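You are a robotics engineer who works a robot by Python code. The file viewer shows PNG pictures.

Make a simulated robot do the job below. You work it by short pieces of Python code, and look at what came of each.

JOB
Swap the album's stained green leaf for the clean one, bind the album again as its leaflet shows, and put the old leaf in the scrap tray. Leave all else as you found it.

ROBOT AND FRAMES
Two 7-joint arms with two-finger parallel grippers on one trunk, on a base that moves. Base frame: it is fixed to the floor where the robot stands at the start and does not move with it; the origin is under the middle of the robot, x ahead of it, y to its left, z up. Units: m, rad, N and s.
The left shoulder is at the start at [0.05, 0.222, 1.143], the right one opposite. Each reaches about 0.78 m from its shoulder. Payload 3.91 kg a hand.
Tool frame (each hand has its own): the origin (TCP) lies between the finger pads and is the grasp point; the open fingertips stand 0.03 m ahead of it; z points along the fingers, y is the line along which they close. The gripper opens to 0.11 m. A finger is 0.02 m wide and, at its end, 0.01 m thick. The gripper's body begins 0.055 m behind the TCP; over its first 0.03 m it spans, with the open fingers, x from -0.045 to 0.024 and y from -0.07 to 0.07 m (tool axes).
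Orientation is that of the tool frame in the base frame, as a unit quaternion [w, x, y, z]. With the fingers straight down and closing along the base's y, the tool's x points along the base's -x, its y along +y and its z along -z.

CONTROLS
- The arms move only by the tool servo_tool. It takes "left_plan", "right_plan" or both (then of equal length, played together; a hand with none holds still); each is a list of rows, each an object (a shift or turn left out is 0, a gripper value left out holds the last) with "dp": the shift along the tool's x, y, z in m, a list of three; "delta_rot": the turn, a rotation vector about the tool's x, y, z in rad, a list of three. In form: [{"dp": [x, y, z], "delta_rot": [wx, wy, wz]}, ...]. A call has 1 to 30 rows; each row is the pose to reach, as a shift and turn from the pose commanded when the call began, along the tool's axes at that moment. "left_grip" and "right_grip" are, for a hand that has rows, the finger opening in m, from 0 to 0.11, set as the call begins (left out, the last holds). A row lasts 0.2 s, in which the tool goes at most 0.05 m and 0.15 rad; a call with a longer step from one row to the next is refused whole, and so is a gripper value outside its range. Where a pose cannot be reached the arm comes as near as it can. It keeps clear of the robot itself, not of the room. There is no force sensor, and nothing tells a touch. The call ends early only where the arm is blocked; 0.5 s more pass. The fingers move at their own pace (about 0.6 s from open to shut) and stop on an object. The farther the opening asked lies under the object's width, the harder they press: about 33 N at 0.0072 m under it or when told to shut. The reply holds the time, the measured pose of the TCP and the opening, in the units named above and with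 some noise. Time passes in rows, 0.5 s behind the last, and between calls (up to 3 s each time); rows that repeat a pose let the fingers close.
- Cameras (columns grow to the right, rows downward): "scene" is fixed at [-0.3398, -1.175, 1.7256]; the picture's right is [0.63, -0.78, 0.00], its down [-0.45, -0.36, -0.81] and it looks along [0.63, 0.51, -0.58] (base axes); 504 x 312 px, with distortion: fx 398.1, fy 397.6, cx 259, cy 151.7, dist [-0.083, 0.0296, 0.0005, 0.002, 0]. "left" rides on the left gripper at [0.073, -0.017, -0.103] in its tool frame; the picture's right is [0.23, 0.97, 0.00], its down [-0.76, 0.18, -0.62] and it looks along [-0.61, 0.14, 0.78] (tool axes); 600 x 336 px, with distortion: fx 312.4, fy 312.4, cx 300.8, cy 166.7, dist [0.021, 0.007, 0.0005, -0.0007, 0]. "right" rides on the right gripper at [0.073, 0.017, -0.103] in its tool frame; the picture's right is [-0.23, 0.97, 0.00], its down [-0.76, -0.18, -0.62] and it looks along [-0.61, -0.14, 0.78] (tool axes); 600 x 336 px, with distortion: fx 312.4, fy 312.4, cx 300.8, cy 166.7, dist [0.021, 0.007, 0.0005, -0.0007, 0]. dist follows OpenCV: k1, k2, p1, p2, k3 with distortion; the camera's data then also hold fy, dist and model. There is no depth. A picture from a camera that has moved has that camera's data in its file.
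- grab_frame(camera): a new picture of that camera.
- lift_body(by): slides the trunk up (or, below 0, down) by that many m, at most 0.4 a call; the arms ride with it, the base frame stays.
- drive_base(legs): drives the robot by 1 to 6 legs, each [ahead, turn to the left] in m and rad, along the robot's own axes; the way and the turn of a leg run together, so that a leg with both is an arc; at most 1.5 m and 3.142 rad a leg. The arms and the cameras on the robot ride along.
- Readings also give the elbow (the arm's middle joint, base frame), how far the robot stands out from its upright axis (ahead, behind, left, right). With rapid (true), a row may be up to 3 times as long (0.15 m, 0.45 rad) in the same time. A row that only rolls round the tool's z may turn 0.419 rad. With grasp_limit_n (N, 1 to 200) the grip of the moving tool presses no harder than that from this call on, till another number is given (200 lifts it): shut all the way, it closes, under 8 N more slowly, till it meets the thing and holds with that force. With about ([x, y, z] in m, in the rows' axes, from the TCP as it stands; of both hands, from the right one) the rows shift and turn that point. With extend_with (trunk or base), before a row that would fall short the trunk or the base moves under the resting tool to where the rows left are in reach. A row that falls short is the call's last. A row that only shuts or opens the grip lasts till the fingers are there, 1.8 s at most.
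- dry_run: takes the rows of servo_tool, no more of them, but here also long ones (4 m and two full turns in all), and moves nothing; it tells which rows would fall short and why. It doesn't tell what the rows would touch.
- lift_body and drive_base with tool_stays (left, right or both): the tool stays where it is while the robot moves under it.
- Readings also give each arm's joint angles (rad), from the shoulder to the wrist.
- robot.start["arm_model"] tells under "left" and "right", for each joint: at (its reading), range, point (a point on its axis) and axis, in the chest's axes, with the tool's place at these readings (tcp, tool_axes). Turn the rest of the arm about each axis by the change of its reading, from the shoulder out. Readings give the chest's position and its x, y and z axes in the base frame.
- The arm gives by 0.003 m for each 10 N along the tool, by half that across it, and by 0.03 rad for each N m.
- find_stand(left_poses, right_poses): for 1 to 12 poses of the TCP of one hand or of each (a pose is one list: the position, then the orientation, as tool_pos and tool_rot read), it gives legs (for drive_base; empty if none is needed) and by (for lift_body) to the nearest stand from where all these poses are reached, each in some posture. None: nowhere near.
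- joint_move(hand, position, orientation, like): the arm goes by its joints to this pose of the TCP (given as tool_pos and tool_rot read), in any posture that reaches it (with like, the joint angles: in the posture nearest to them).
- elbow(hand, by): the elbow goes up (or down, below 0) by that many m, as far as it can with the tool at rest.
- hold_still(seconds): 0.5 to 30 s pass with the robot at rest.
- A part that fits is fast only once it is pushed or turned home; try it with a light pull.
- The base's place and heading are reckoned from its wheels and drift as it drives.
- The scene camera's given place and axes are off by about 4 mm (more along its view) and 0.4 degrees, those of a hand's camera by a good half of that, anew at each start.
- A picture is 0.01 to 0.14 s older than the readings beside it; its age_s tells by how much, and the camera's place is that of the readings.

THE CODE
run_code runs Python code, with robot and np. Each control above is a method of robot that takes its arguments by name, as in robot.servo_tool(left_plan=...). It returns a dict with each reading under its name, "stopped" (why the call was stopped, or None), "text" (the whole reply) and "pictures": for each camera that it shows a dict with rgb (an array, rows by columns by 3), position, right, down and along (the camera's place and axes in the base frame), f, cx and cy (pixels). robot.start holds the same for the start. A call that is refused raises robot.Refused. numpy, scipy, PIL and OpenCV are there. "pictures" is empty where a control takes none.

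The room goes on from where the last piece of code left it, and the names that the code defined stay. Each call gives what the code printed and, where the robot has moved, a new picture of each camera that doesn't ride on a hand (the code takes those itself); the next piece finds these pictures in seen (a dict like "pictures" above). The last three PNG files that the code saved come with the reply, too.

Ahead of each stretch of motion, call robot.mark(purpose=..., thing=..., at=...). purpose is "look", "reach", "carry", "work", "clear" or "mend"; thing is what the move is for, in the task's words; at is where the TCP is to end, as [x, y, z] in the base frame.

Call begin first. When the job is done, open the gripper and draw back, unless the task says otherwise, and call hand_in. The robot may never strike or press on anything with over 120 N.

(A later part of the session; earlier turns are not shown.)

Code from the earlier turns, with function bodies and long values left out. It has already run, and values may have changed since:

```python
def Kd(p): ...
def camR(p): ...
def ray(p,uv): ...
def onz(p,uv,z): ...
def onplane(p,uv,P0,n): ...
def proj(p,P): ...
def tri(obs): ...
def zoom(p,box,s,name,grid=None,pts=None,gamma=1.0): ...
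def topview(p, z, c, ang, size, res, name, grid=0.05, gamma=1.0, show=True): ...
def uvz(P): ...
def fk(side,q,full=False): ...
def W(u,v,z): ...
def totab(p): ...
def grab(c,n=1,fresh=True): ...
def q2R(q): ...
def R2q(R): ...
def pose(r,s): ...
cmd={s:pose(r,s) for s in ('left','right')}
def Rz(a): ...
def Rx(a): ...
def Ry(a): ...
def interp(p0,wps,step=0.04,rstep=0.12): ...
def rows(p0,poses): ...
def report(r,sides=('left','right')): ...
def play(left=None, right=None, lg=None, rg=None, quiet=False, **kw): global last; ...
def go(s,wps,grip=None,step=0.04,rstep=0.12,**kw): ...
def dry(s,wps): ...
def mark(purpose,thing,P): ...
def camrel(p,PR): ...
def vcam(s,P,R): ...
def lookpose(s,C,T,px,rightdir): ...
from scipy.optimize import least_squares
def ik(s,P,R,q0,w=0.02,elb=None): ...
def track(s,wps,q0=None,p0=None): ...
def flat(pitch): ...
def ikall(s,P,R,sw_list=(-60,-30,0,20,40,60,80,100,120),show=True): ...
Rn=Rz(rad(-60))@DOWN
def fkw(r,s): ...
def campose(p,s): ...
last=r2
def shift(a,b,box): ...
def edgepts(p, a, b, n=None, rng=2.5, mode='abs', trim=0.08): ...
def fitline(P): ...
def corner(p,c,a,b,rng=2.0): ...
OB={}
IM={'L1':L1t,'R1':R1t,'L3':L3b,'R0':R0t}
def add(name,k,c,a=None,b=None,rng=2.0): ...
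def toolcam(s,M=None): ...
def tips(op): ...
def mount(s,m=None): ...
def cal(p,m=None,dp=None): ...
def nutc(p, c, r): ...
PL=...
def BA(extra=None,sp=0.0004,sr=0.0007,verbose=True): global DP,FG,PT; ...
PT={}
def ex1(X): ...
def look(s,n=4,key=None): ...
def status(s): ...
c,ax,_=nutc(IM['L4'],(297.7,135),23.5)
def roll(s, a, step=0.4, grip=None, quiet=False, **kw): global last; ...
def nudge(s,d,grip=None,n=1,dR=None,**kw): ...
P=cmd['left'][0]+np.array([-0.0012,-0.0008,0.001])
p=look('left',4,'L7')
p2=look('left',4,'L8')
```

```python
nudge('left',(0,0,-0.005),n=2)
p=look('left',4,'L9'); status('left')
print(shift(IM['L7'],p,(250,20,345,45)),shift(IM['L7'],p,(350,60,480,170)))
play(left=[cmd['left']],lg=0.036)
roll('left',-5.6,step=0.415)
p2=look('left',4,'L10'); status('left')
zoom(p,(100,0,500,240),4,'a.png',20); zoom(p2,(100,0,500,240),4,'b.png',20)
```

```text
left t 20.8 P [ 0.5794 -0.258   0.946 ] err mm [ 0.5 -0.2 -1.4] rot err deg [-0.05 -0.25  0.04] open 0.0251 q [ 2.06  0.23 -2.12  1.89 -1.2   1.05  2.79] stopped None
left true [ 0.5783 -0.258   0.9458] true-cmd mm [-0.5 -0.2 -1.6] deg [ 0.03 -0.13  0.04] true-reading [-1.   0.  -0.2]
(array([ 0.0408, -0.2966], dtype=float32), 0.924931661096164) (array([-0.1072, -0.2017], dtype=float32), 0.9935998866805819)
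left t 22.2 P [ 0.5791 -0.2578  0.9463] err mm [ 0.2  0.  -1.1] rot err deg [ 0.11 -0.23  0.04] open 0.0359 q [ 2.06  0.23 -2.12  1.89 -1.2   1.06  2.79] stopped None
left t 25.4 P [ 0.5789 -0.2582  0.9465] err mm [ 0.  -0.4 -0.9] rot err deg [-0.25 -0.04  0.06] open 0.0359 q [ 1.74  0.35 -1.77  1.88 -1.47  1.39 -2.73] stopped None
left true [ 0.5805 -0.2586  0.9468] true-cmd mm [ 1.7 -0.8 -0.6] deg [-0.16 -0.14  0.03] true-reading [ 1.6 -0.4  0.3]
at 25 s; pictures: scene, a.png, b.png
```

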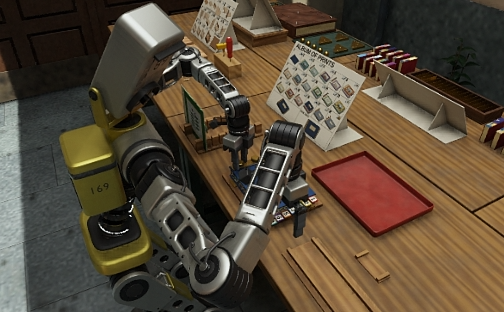

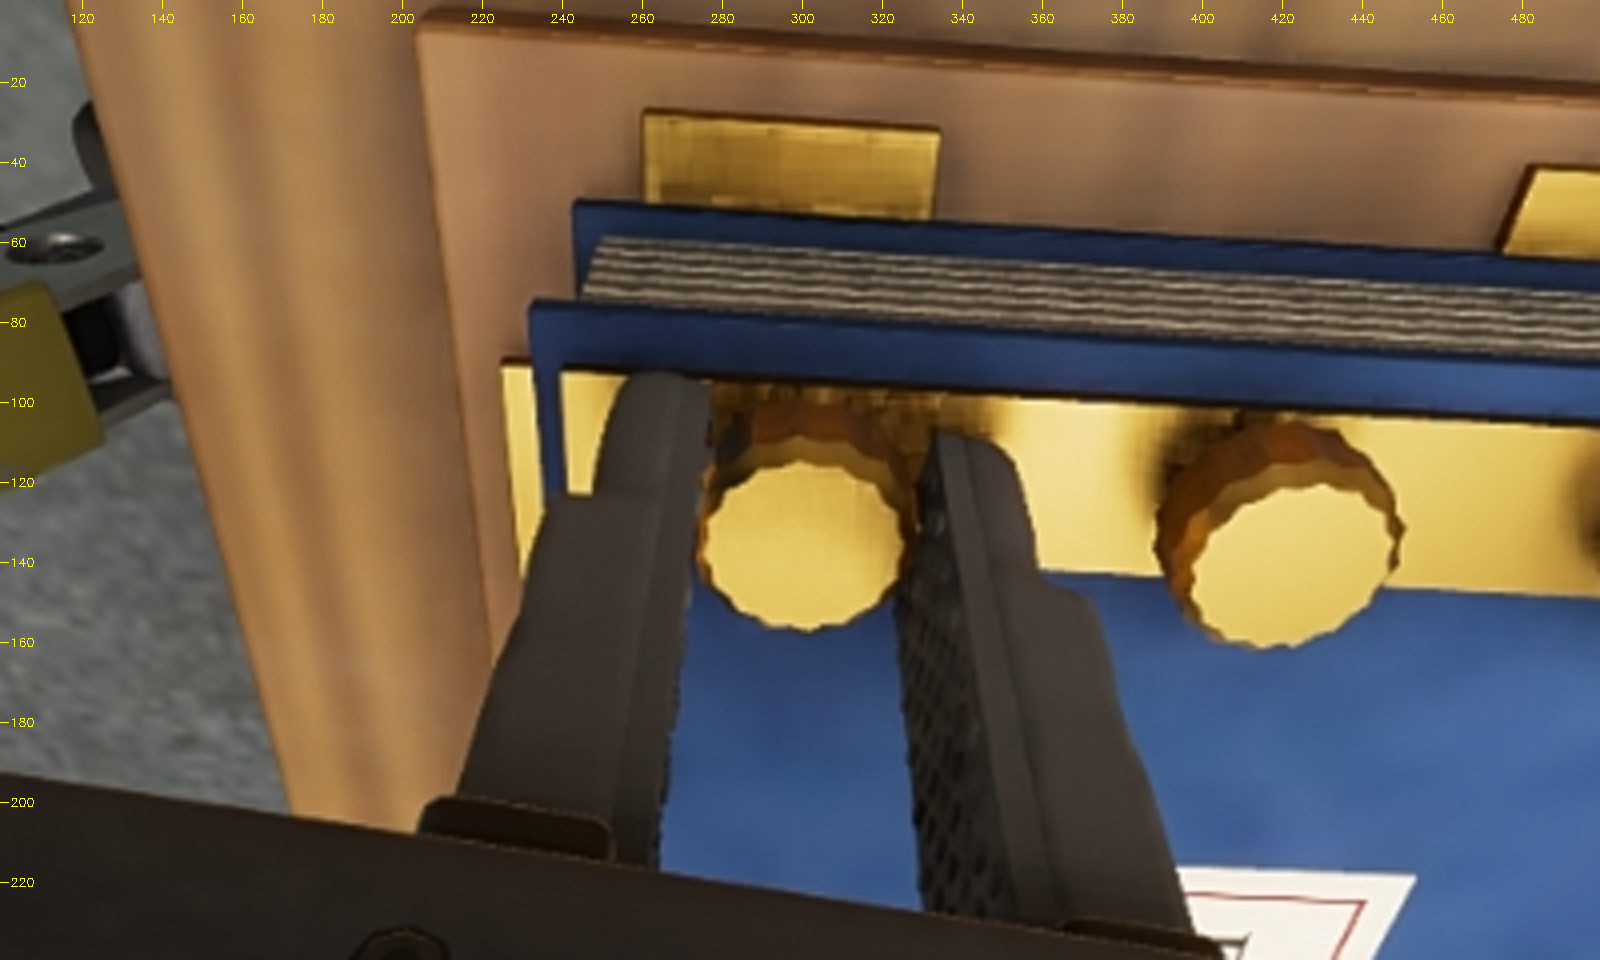

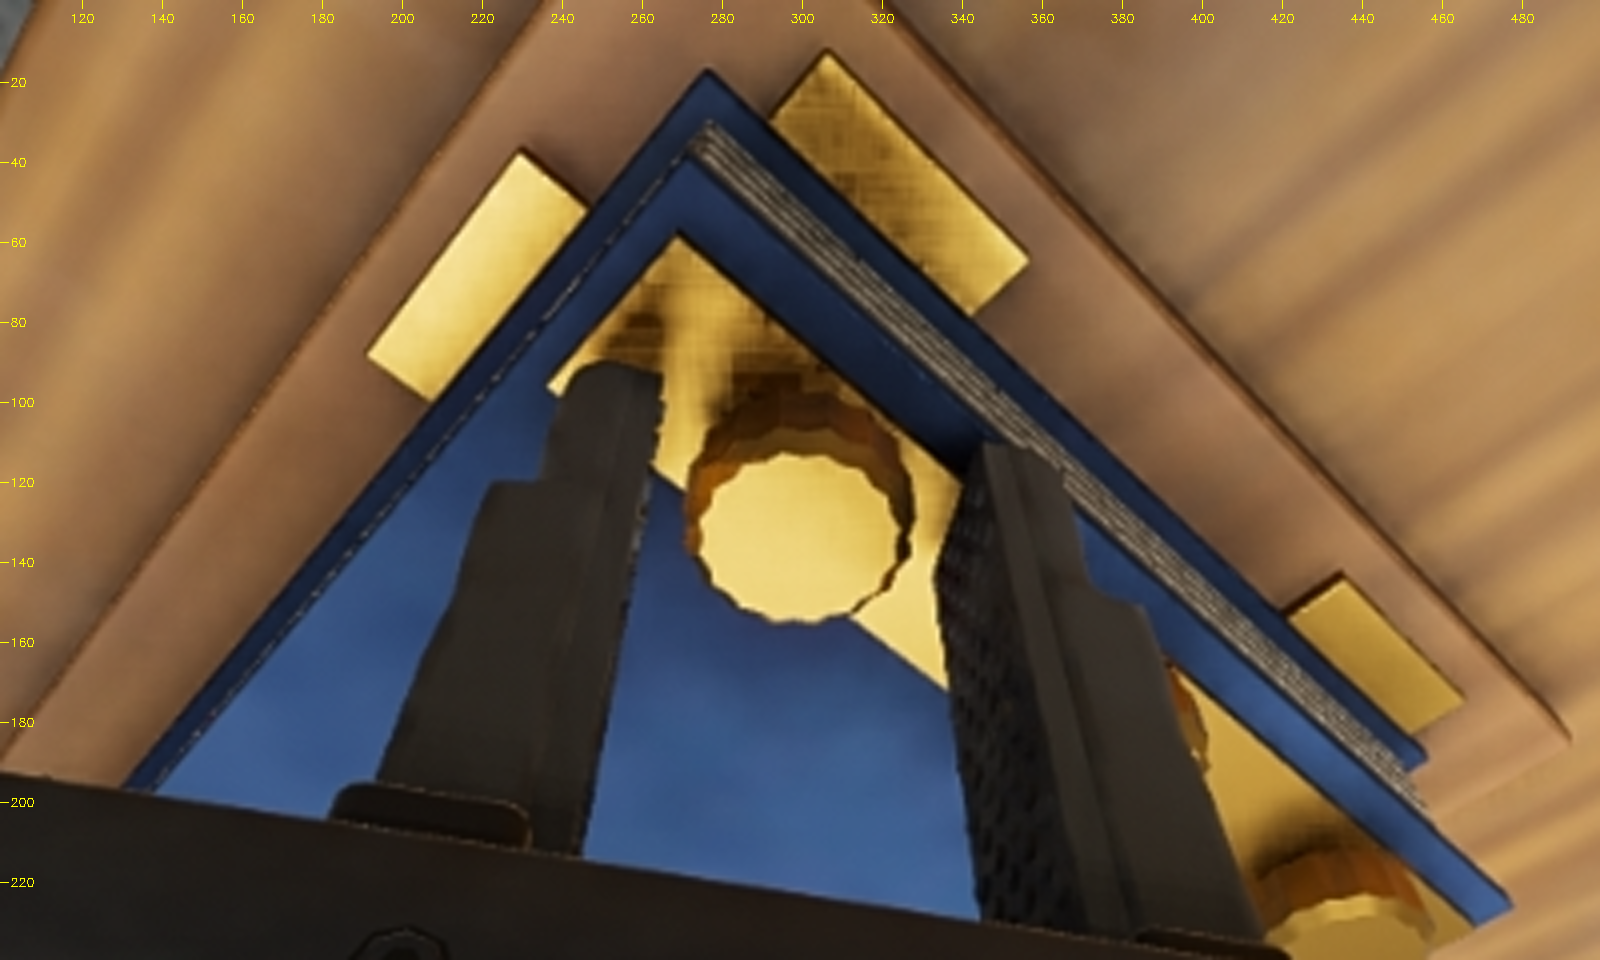

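```python
P,R=cmd['left']
play(left=[(P+np.array([0,0,0.001]),R)],lg=0.0)
roll('left',5.6,step=0.415)
p=look('left',4,'L11'); status('left')
nudge('left',(0,0,0.003),n=1)
p2=look('left',4,'L12'); status('left')
print('board',shift(p,p2,(200,0,345,45)),'bar',shift(p,p2,(360,60,480,170)))
zoom(p,(100,0,500,240),4,'a.png',20); zoom(p2,(100,0,500,240),4,'b.png',20)
```

```text
left t 26.5 P [ 0.5787 -0.2585  0.9464] err mm [-0.2 -0.7 -2. ] rot err deg [-0.25 -0.04  0.06] open 0.0244 q [ 1.74  0.35 -1.77  1.88 -1.47  1.39 -2.73] stopped None
left t 29.7 P [ 0.5798 -0.2591  0.9478] err mm [ 1.  -1.3 -0.6] rot err deg [-0.16 -0.02  0.04] open 0.0244 q [ 2.07  0.23 -2.13  1.88 -1.18  1.05  2.78] stopped None
left true [ 0.5795 -0.258   0.9467] true-cmd mm [ 0.7 -0.1 -1.7] deg [-0.24  0.1   0.18] true-reading [-0.3  1.2 -1.1]
left t 30.2 P [ 0.5807 -0.259   0.9496] err mm [ 1.8 -1.2 -1.8] rot err deg [-0.34  0.12  0.2 ] open 0.0244 q [ 2.07  0.23 -2.13  1.88 -1.18  1.05  2.78] stopped None
left true [ 0.5797 -0.2563  0.9481] true-cmd mm [ 0.8  1.5 -3.3] deg [-0.18  0.22  0.23] true-reading [-1.   2.7 -1.5]
board (array([ 0.542 , -0.5108], dtype=float32), 0.9734587528436675) bar (array([-0.4295,  0.8707], dtype=float32), 0.9833334167541513)
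at 30 s; pictures: scene, a.png, b.png
```

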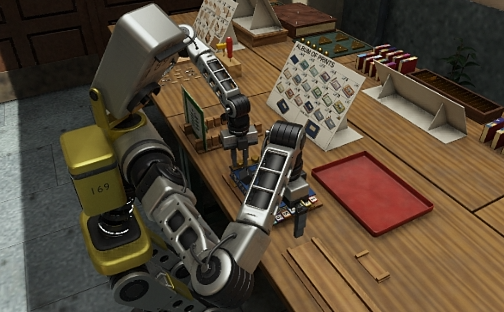

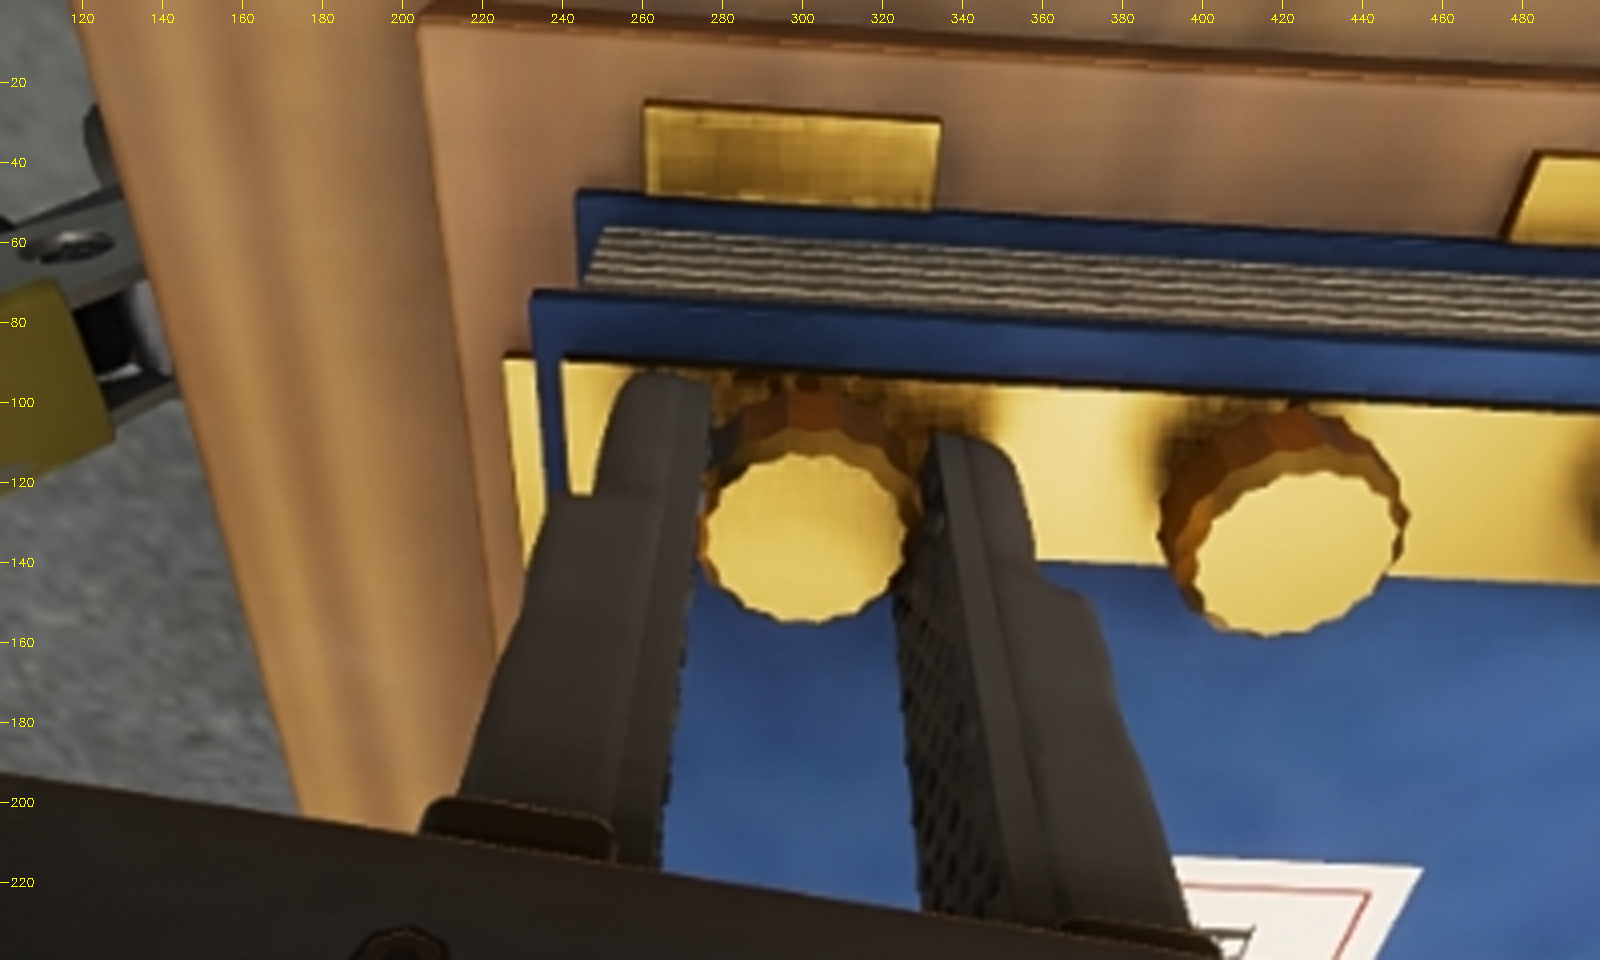

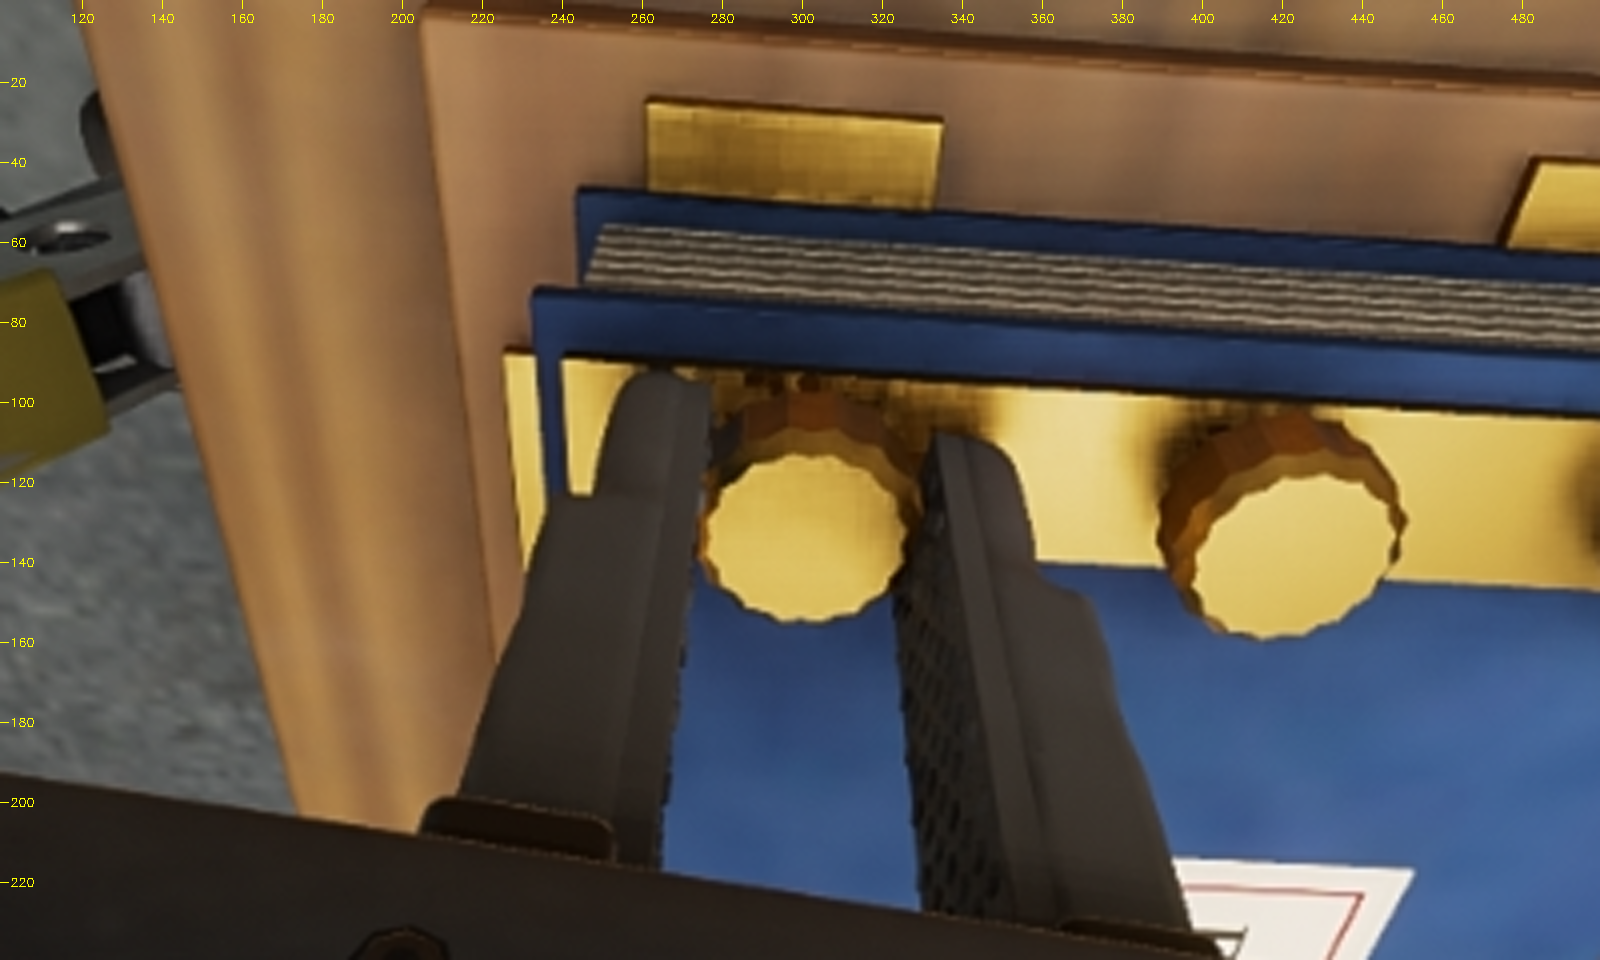

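```python
def stroke(s,a,dz,op=0.036):
    # let go, wind back by -a, grip, turn by a
    P,R=cmd[s]
    go(s,[(P+np.array([0,0,dz]),R)],quiet=True,grip=None) if False else None
    play(**{s:[cmd[s]],s[0]+'g':op},quiet=True)
    roll(s,-a,step=0.415,quiet=True)
    P,R=cmd[s]
    play(**{s:[(P+np.array([0,0,dz]),R)],s[0]+'g':0.0})
    roll(s,a,step=0.415)
nudge('left',(0,0,-0.003),n=1)
stroke('left',5.6,0.001)
p=look('left',4,'L13'); status('left')
nudge('left',(0,0,0.003),n=1)
p2=look('left',4,'L14'); status('left')
print('board',shift(p,p2,(200,0,345,42)),'bar',shift(p,p2,(360,60,480,170)))
zoom(p,(100,0,500,240),4,'a.png',20); zoom(p2,(100,0,500,240),4,'b.png',20)
```

```text
left t 30.7 P [ 0.5796 -0.2591  0.9481] err mm [ 0.7 -1.3 -0.3] rot err deg [-0.39 -0.13  0.2 ] open 0.0244 q [ 2.07  0.23 -2.13  1.88 -1.18  1.04  2.78] stopped None
left t 36.2 P [ 0.5775 -0.2586  0.9477] err mm [-1.4 -0.8 -1.7] rot err deg [-0.11  0.04 -0.11] open 0.0247 q [ 1.73  0.36 -1.76  1.88 -1.47  1.4  -2.74] stopped None
left t 39.6 P [ 0.5793 -0.2581  0.9486] err mm [ 0.4 -0.2 -0.8] rot err deg [-0.16 -0.02  0.14] open 0.0249 q [ 2.07  0.23 -2.13  1.88 -1.18  1.05  2.78] stopped None
left true [ 0.5794 -0.2571  0.9491] true-cmd mm [ 0.5  0.7 -0.3] deg [-0.14 -0.11  0.12] true-reading [0.1 1.  0.5]
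left t 40.1 P [ 0.5805 -0.259   0.9504] err mm [ 1.7 -1.1 -2. ] rot err deg [-0.09  0.07  0.14] open 0.0249 q [ 2.07  0.23 -2.12  1.88 -1.18  1.06  2.77] stopped None
left true [ 0.5801 -0.2571  0.9502] true-cmd mm [ 1.3  0.8 -2.2] deg [-0.07  0.13  0.22] true-reading [-0.4  1.9 -0.2]
board (array([ 0.1797, -0.8516], dtype=float32), 0.9854109092669854) bar (array([-0.0556, -0.0317], dtype=float32), 0.9976374213023514)
at 40 s; pictures: scene, a.png, b.png
```

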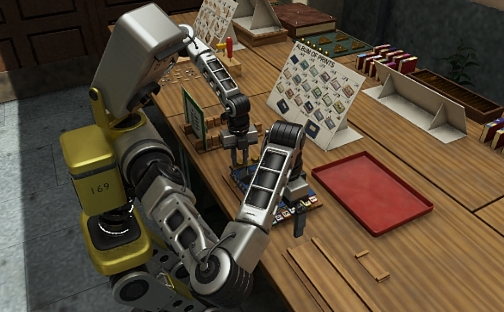

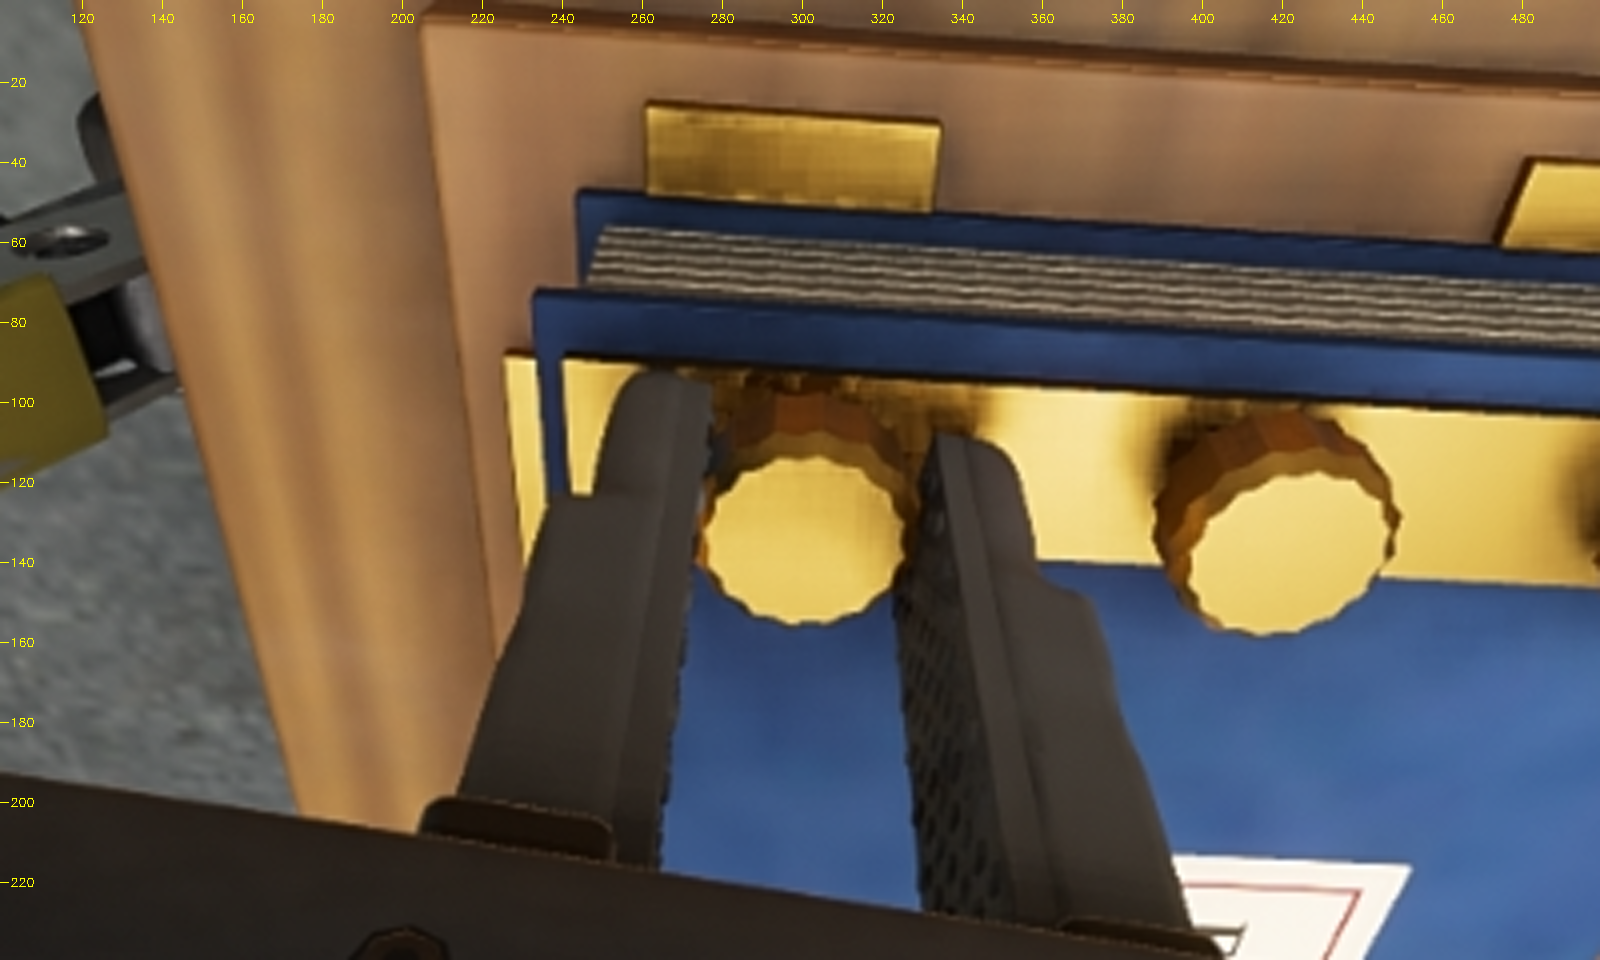

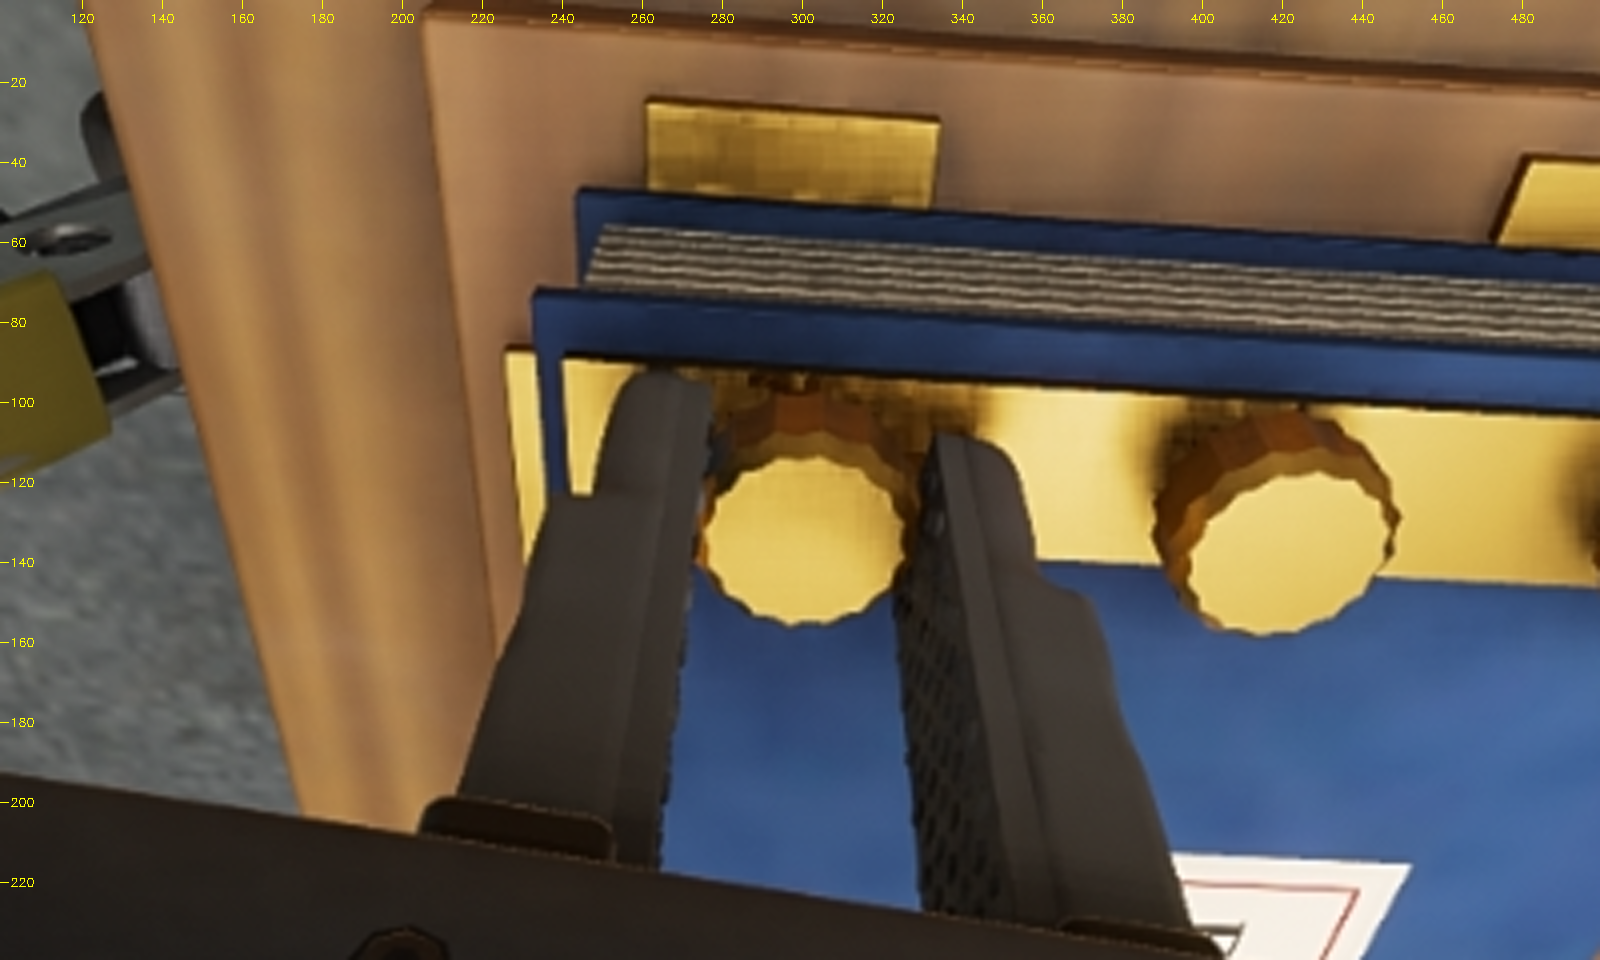

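```python
def nutheight(k,g):
    p=IM[k]; c=cal(p)
    l1=fitline(edgepts(p,(365,99+g),(490,105.5+g),rng=2.5)); l1b=edgepts(p,(241,92+g),(252,92.6+g),rng=2.5)
    e1=np.r_[edgepts(p,(365,99+g),(490,105.5+g),rng=2.5)]
    e2=np.r_[edgepts(p,(362,142.3+g),(386,143.5+g),rng=2.5),edgepts(p,(455,146.5+g),(497,148.7+g),rng=2.5)]
    n1,ax,_=nutc(p,(300.5,135.5+g*0.6),23.5); n2,ax2,_=nutc(p,(423.5,140.3+g),23.5)
    z=0.9129+(c['tcp'][2]-0.9462)*0
    return c,e1,e2,n1,ax,n2,ax2
for k,g in (('L7',0),('L8',0),('L9',0),('L11',-3),('L12',-3),('L13',-3),('L14',-3)):
    c,e1,e2,n1,ax,n2,ax2=nutheight(k,g)
    # work in the tool frame, tool axis taken as vertical
    tc=toolcam('left',{'left':mount('left')})
    def f(x):
        zb,ang_,x0,y0,h=x   # bar plane z, bar direction, n1 axis, n1 rise
        d=np.array([np.sin(ang_),np.cos(ang_),0]); nn=np.array([d[1],-d[0],0]); O=np.array([x0,y0,zb])
        r1=[(onz(tc,q,zb)-O)@nn-0.012 for q in e1]; r2=[(onz(tc,q,zb)-O)@nn+0.012 for q in e2]
        return np.r_[np.array(r1)*600,np.array(r2)*900,proj(tc,O+d*0.056-[0,0,0.016])[0]-n2,proj(tc,O-[0,0,0.016+h])[0]-n1]
    o=least_squares(f,[0.033,0,0,0,0.001],x_scale=0.001)
    print(k,o.x*1000,np.round(o.cost,3),n1.round(2),np.round(ax,1),n2.round(2))
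```

```text
L7 [ 32.403  164.1356  -0.614   -0.0629   0.3089] 1.372 [300.38 136.13] [41.4 48.9] [422.69 141.11]
L8 [ 32.6899 165.8112  -0.7175  -0.0246   0.4304] 1.297 [300.4  136.13] [41.1 49. ] [422.53 141.02]
L9 [ 32.6745 164.7743  -0.6874  -0.0397   0.4051] 1.38 [300.42 136.06] [41.1 49. ] [422.47 141.01]
L11 [ 33.2285 168.5326   0.4419  -0.052    0.9907] 1.377 [300.91 134.03] [41.5 49.1] [423.42 137.79]
L12 [ 33.553  160.7102   0.2769   0.0079   1.0549] 1.421 [300.92 134.05] [41.4 49.1] [422.91 138.47]
L13 [ 34.5468 162.828   -0.1453  -0.0091   1.9057] 1.498 [300.75 134.64] [41.1 49.1] [421.79 137.93]
L14 [ 34.6311 162.8576  -0.1898   0.0021   1.9186] 1.462 [300.73 134.64] [41.1 49.1] [421.73 137.94]
at 40 s; pictures: none, as the robot has not moved
```

```python
nudge('left',(0,0,-0.003),n=1,quiet=True)
stroke('left',5.6,0.0008)
p=look('left',4,'L15'); status('left')
nudge('left',(0,0,0.003),n=1)
p2=look('left',4,'L16'); status('left')
print('board',shift(p,p2,(200,0,345,42)),'bar',shift(p,p2,(360,60,480,170)))
zoom(p,(100,0,500,240),4,'a.png',20); zoom(p2,(100,0,500,240),4,'b.png',20)
```

```text
left t 46.0 P [ 0.58   -0.2589  0.9492] err mm [ 1.1 -1.  -1. ] rot err deg [-0.04  0.25  0.06] open 0.0253 q [ 1.75  0.35 -1.77  1.88 -1.45  1.39 -2.74] stopped None
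left t 49.3 P [ 0.5777 -0.2593  0.9503] err mm [-1.1 -1.4  0.1] rot err deg [ 0.02 -0.16  0.04] open 0.0253 q [ 2.08  0.22 -2.13  1.88 -1.17  1.04  2.77] stopped None
left true [ 0.5789 -0.2585  0.9502] true-cmd mm [ 0.  -0.7 -0. ] deg [ 0.05 -0.15  0.1 ] true-reading [ 1.2  0.7 -0.1]
left t 49.8 P [ 0.5778 -0.2592  0.9503] err mm [-1.1 -1.4 -2.9] rot err deg [-0.09  0.07  0.14] open 0.0251 q [ 2.09  0.22 -2.13  1.88 -1.17  1.04  2.77] stopped None
left true [ 0.579  -0.2585  0.9501] true-cmd mm [ 0.1 -0.6 -3. ] deg [-0.02 -0.04  0.19] true-reading [ 1.2  0.8 -0.2]
board (array([ 0.1209, -0.0376], dtype=float32), 0.9964318740475385) bar (array([-0.0759,  0.0905], dtype=float32), 0.9968765280082559)
at 50 s; pictures: scene, a.png, b.png
```

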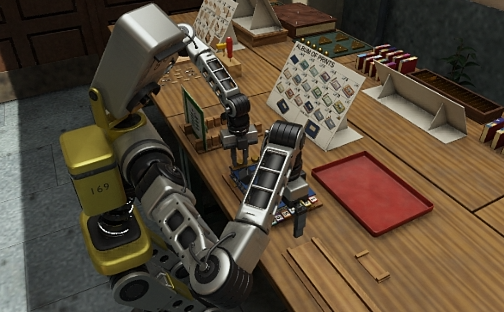

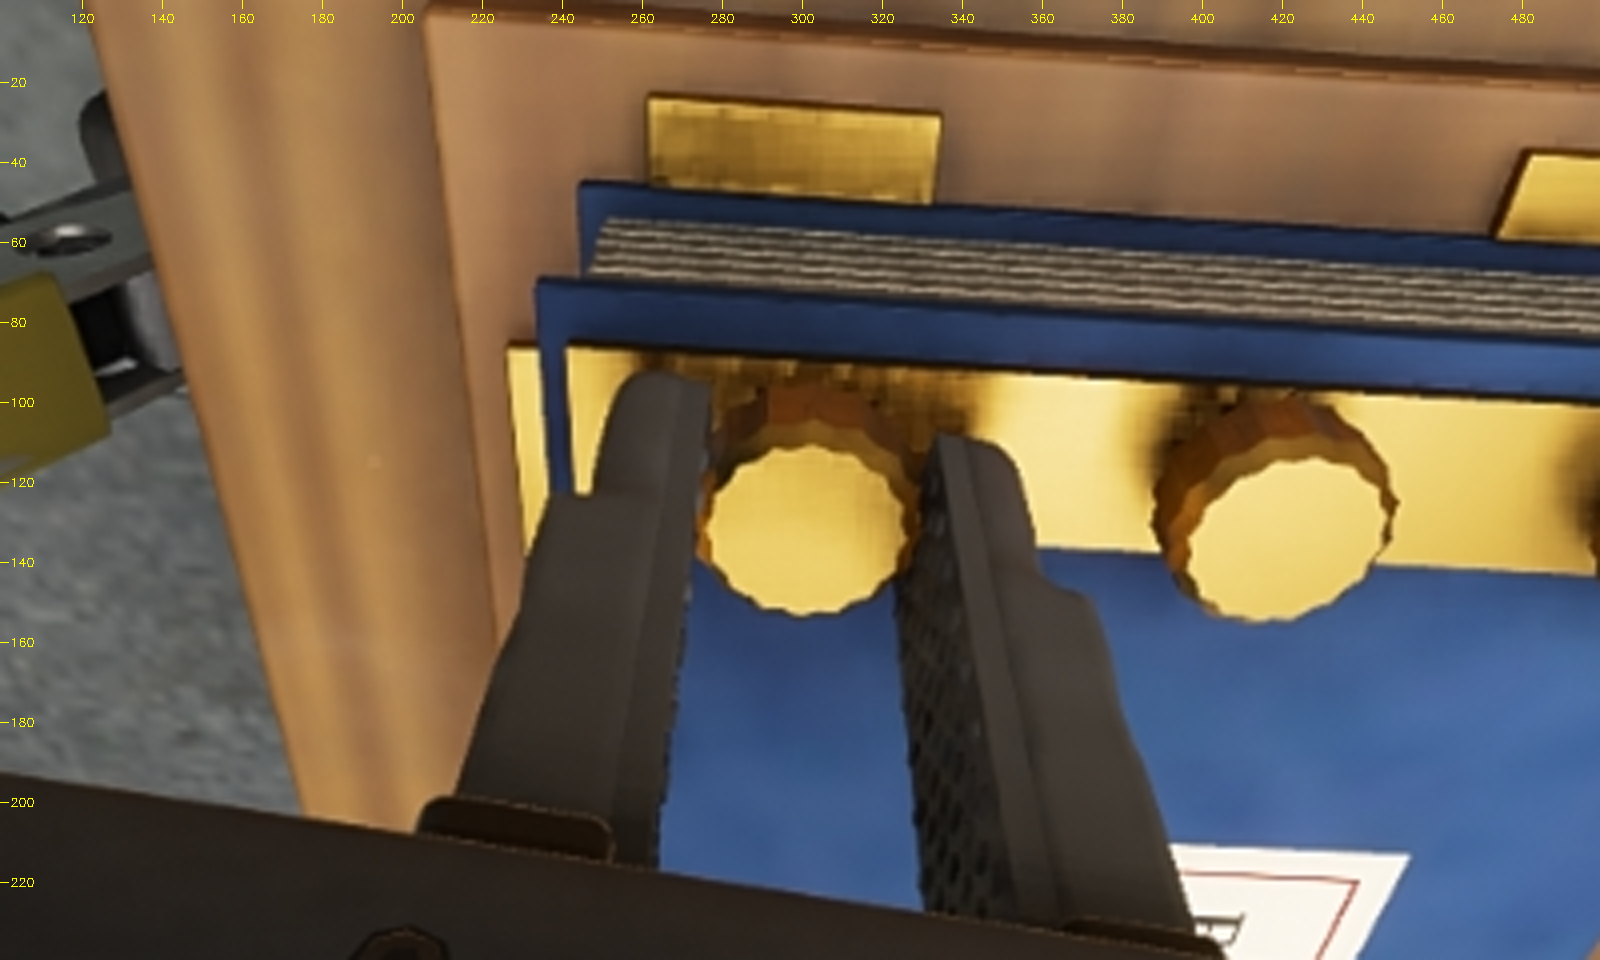

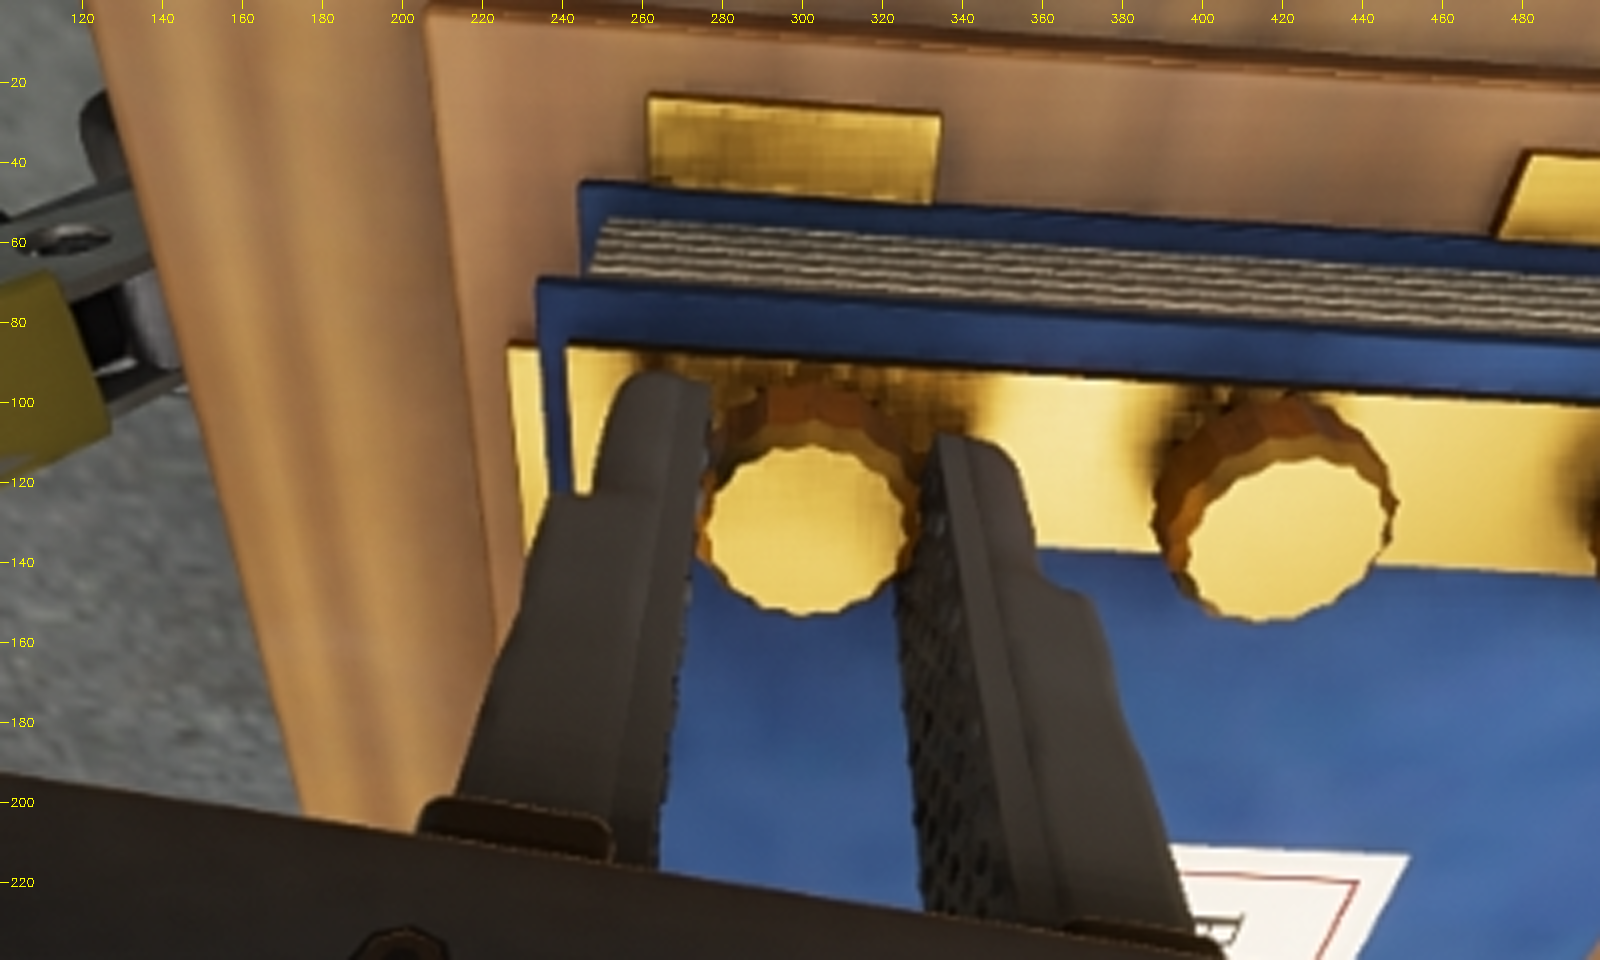

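```python
def rise(k,g):
    c,e1,e2,n1,ax,n2,ax2=nutheight(k,g)
    tc=toolcam('left',{'left':mount('left')})
    def f(x):
        zb,ang_,x0,y0,h=x
        d=np.array([np.sin(ang_),np.cos(ang_),0]); nn=np.array([d[1],-d[0],0]); O=np.array([x0,y0,zb])
        r1=[(onz(tc,q,zb)-O)@nn-0.012 for q in e1]; r2=[(onz(tc,q,zb)-O)@nn+0.012 for q in e2]
        return np.r_[np.array(r1)*600,np.array(r2)*900,proj(tc,O+d*0.056-[0,0,0.016])[0]-n2,proj(tc,O-[0,0,0.016+h])[0]-n1]
    o=least_squares(f,[0.033,0,0,0,0.001],x_scale=0.001)
    print(k,o.x*1000,np.round(o.cost,3),n1.round(2),np.round(ax,1),n2.round(2))
rise('L15',-6);rise('L16',-6)
```

```text
L15 [ 36.3814 161.9294   0.6809  -0.0503   2.8938] 1.276 [301.07 132.1 ] [41.7 49. ] [421.31 134.49]
L16 [ 36.3079 160.6662   0.7508  -0.0932   2.9485] 1.42 [301.04 132.11] [41.6 49.1] [421.27 134.6 ]
at 50 s; pictures: none, as the robot has not moved
```

```python
nudge('left',(0,0,-0.003),n=1,quiet=True)
stroke('left',5.6,0.0008)
p=look('left',4,'L17'); status('left')
nudge('left',(0,0,0.004),n=1)
p2=look('left',4,'L18'); status('left')
print('board',shift(p,p2,(200,0,345,42)),'bar',shift(p,p2,(360,60,480,170)))
zoom(p,(100,0,500,240),4,'a.png',20); zoom(p2,(100,0,500,240),4,'b.png',20)
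rise('L17',-7);rise('L18',-7)
```

```text
left t 55.1 P [ 0.5775 -0.2593  0.95  ] err mm [-1.4 -1.4 -1. ] rot err deg [ 0.04  0.11 -0.03] open 0.0254 q [ 1.73  0.35 -1.76  1.88 -1.46  1.4  -2.73] stopped None
left t 58.3 P [ 0.5793 -0.2578  0.9499] err mm [ 0.4  0.  -1.1] rot err deg [-0.37 -0.29  0.2 ] open 0.0254 q [ 2.08  0.23 -2.13  1.89 -1.18  1.04  2.78] stopped None
left true [ 0.5789 -0.2582  0.9487] true-cmd mm [-0.  -0.4 -2.3] deg [-0.4  -0.32  0.19] true-reading [-0.4 -0.4 -1.2]
left t 58.8 P [ 0.5803 -0.2573  0.9543] err mm [ 1.4  0.5 -0.7] rot err deg [-0.16 -0.02  0.04] open 0.0254 q [ 2.08  0.23 -2.12  1.88 -1.17  1.05  2.77] stopped None
left true [ 0.5801 -0.2553  0.9533] true-cmd mm [ 1.2  2.6 -1.7] deg [-0.12 -0.05  0.19] true-reading [-0.2  2.1 -1. ]
board (array([ 0.4162, -0.4833], dtype=float32), 0.9394865935204559) bar (array([-3.1646, -1.5678], dtype=float32), 0.9668761986868324)
L17 [ 35.5912 160.5044   1.07    -0.3539   4.6218] 2.101 [300.79 134.28] [41.8 49.2] [421.37 134.45]
L18 [ 36.2985 162.4242   0.8042  -0.1875   4.8581] 1.426 [300.81 134.27] [41.8 49.2] [421.23 134.76]
at 59 s; pictures: scene, a.png, b.png
```

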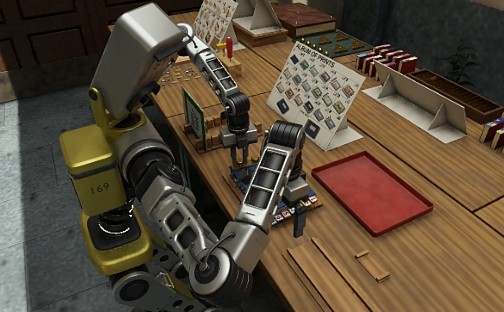

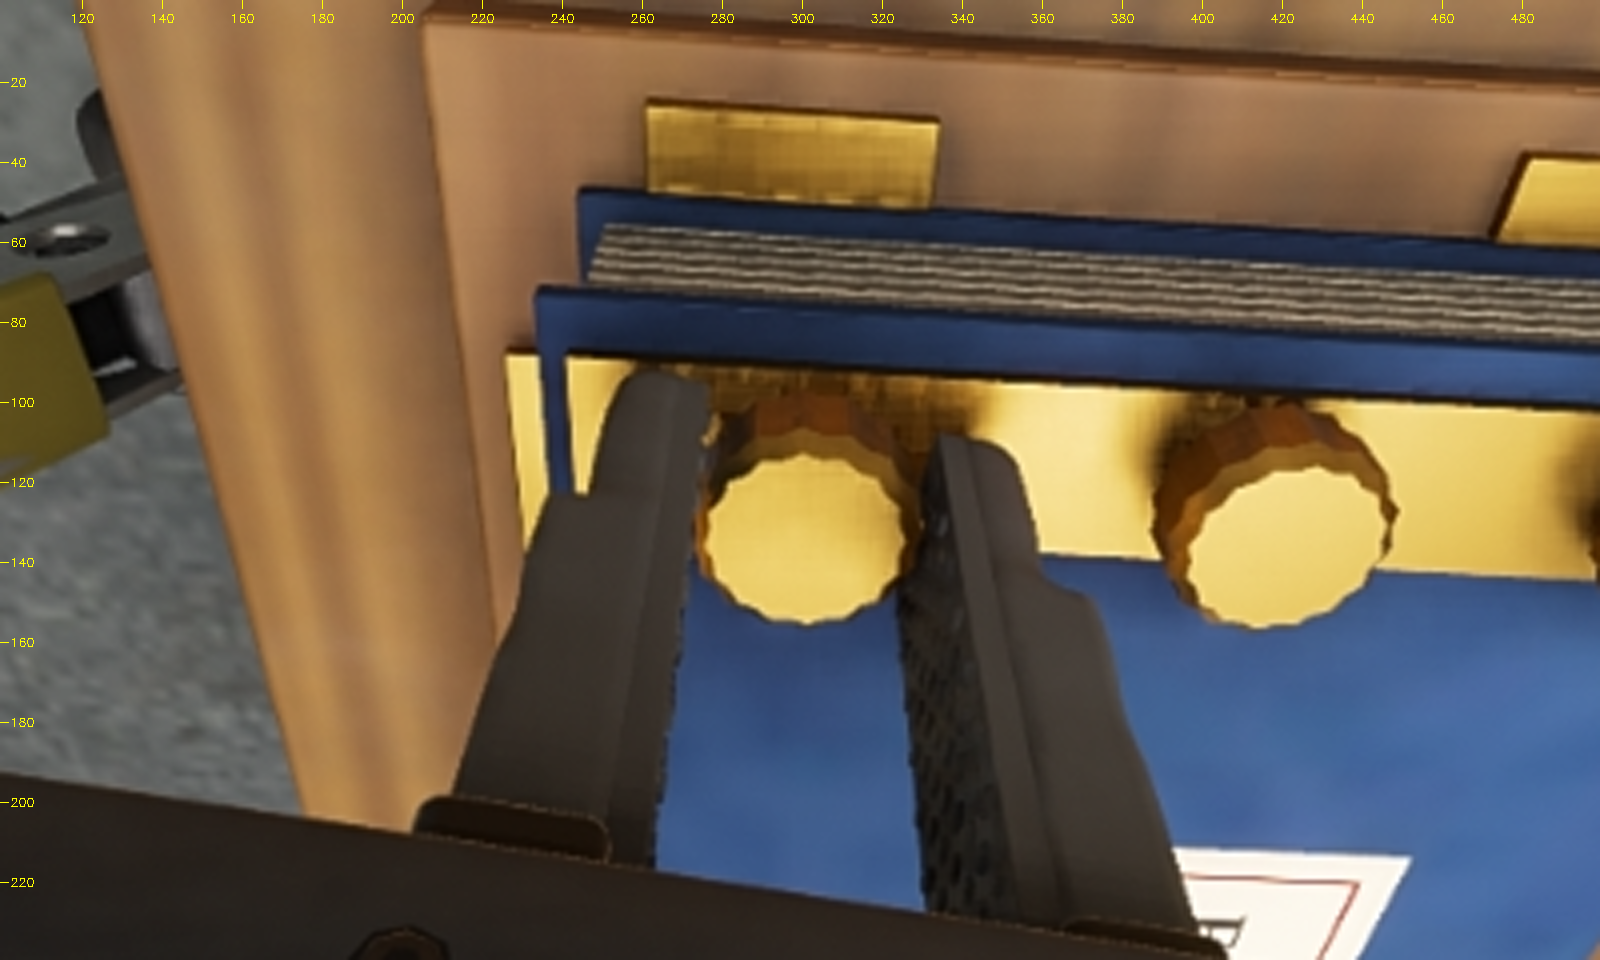

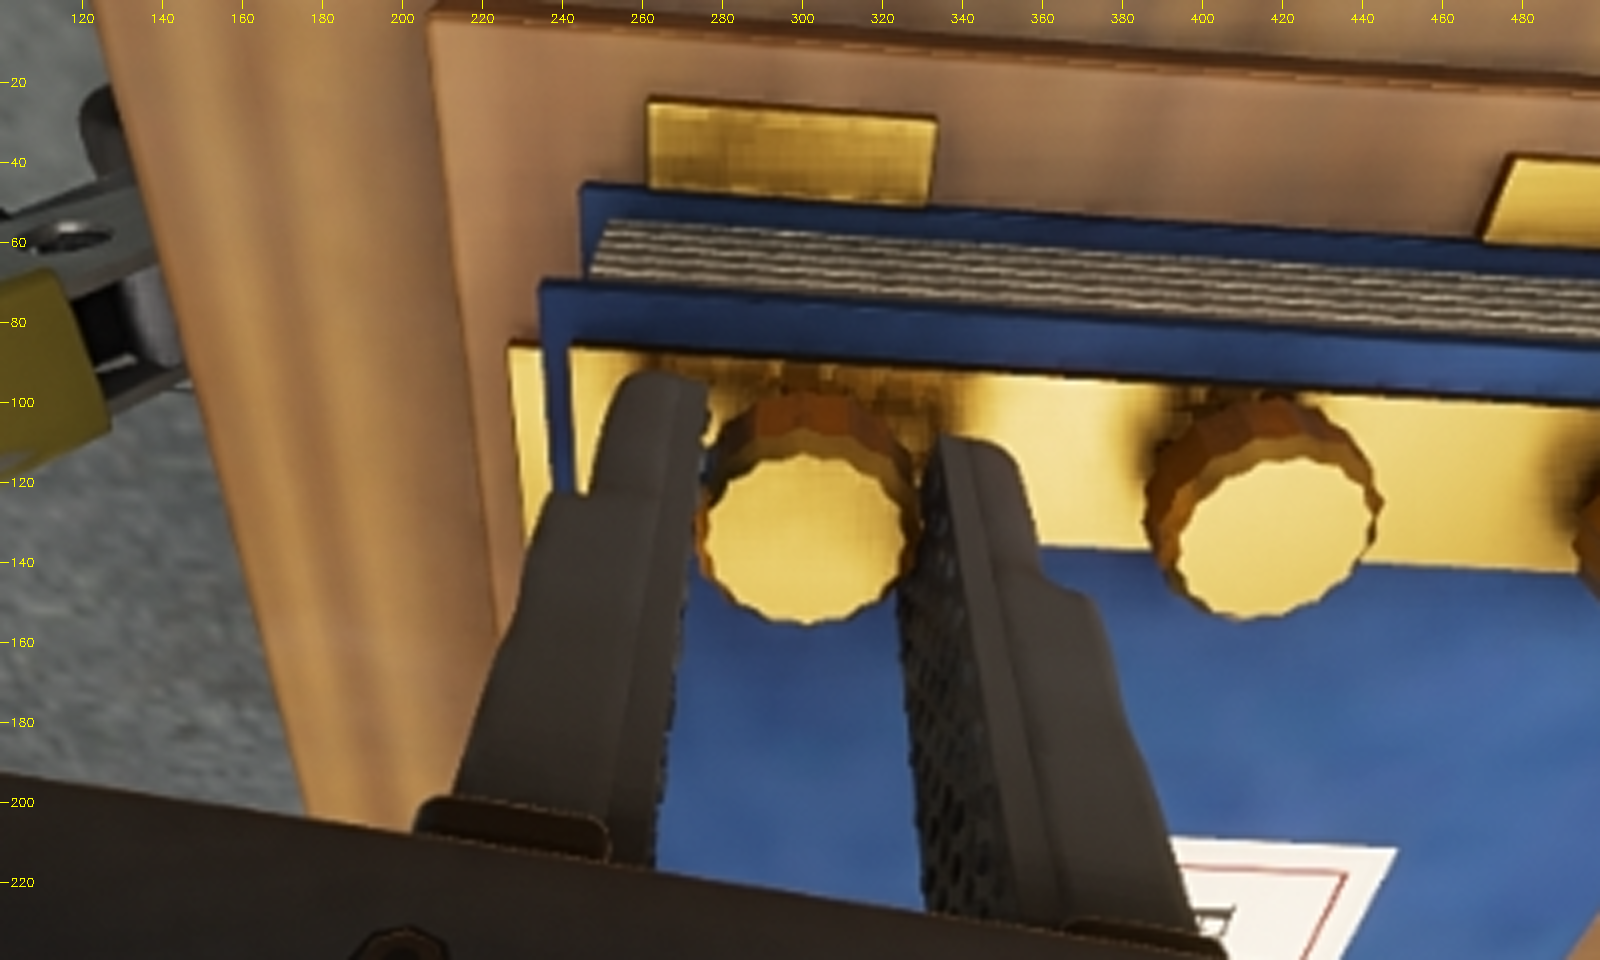

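```python
zoom(IM['L7'],(195,0,375,100),9,'a.png',10)
zoom(IM['L7'],(440,0,600,240),5,'b.png',10)
zoom(IM['L4'],(400,120,600,260),7,'c.png',10)
```

```text
at 59 s; pictures: a.png, b.png, c.png
```

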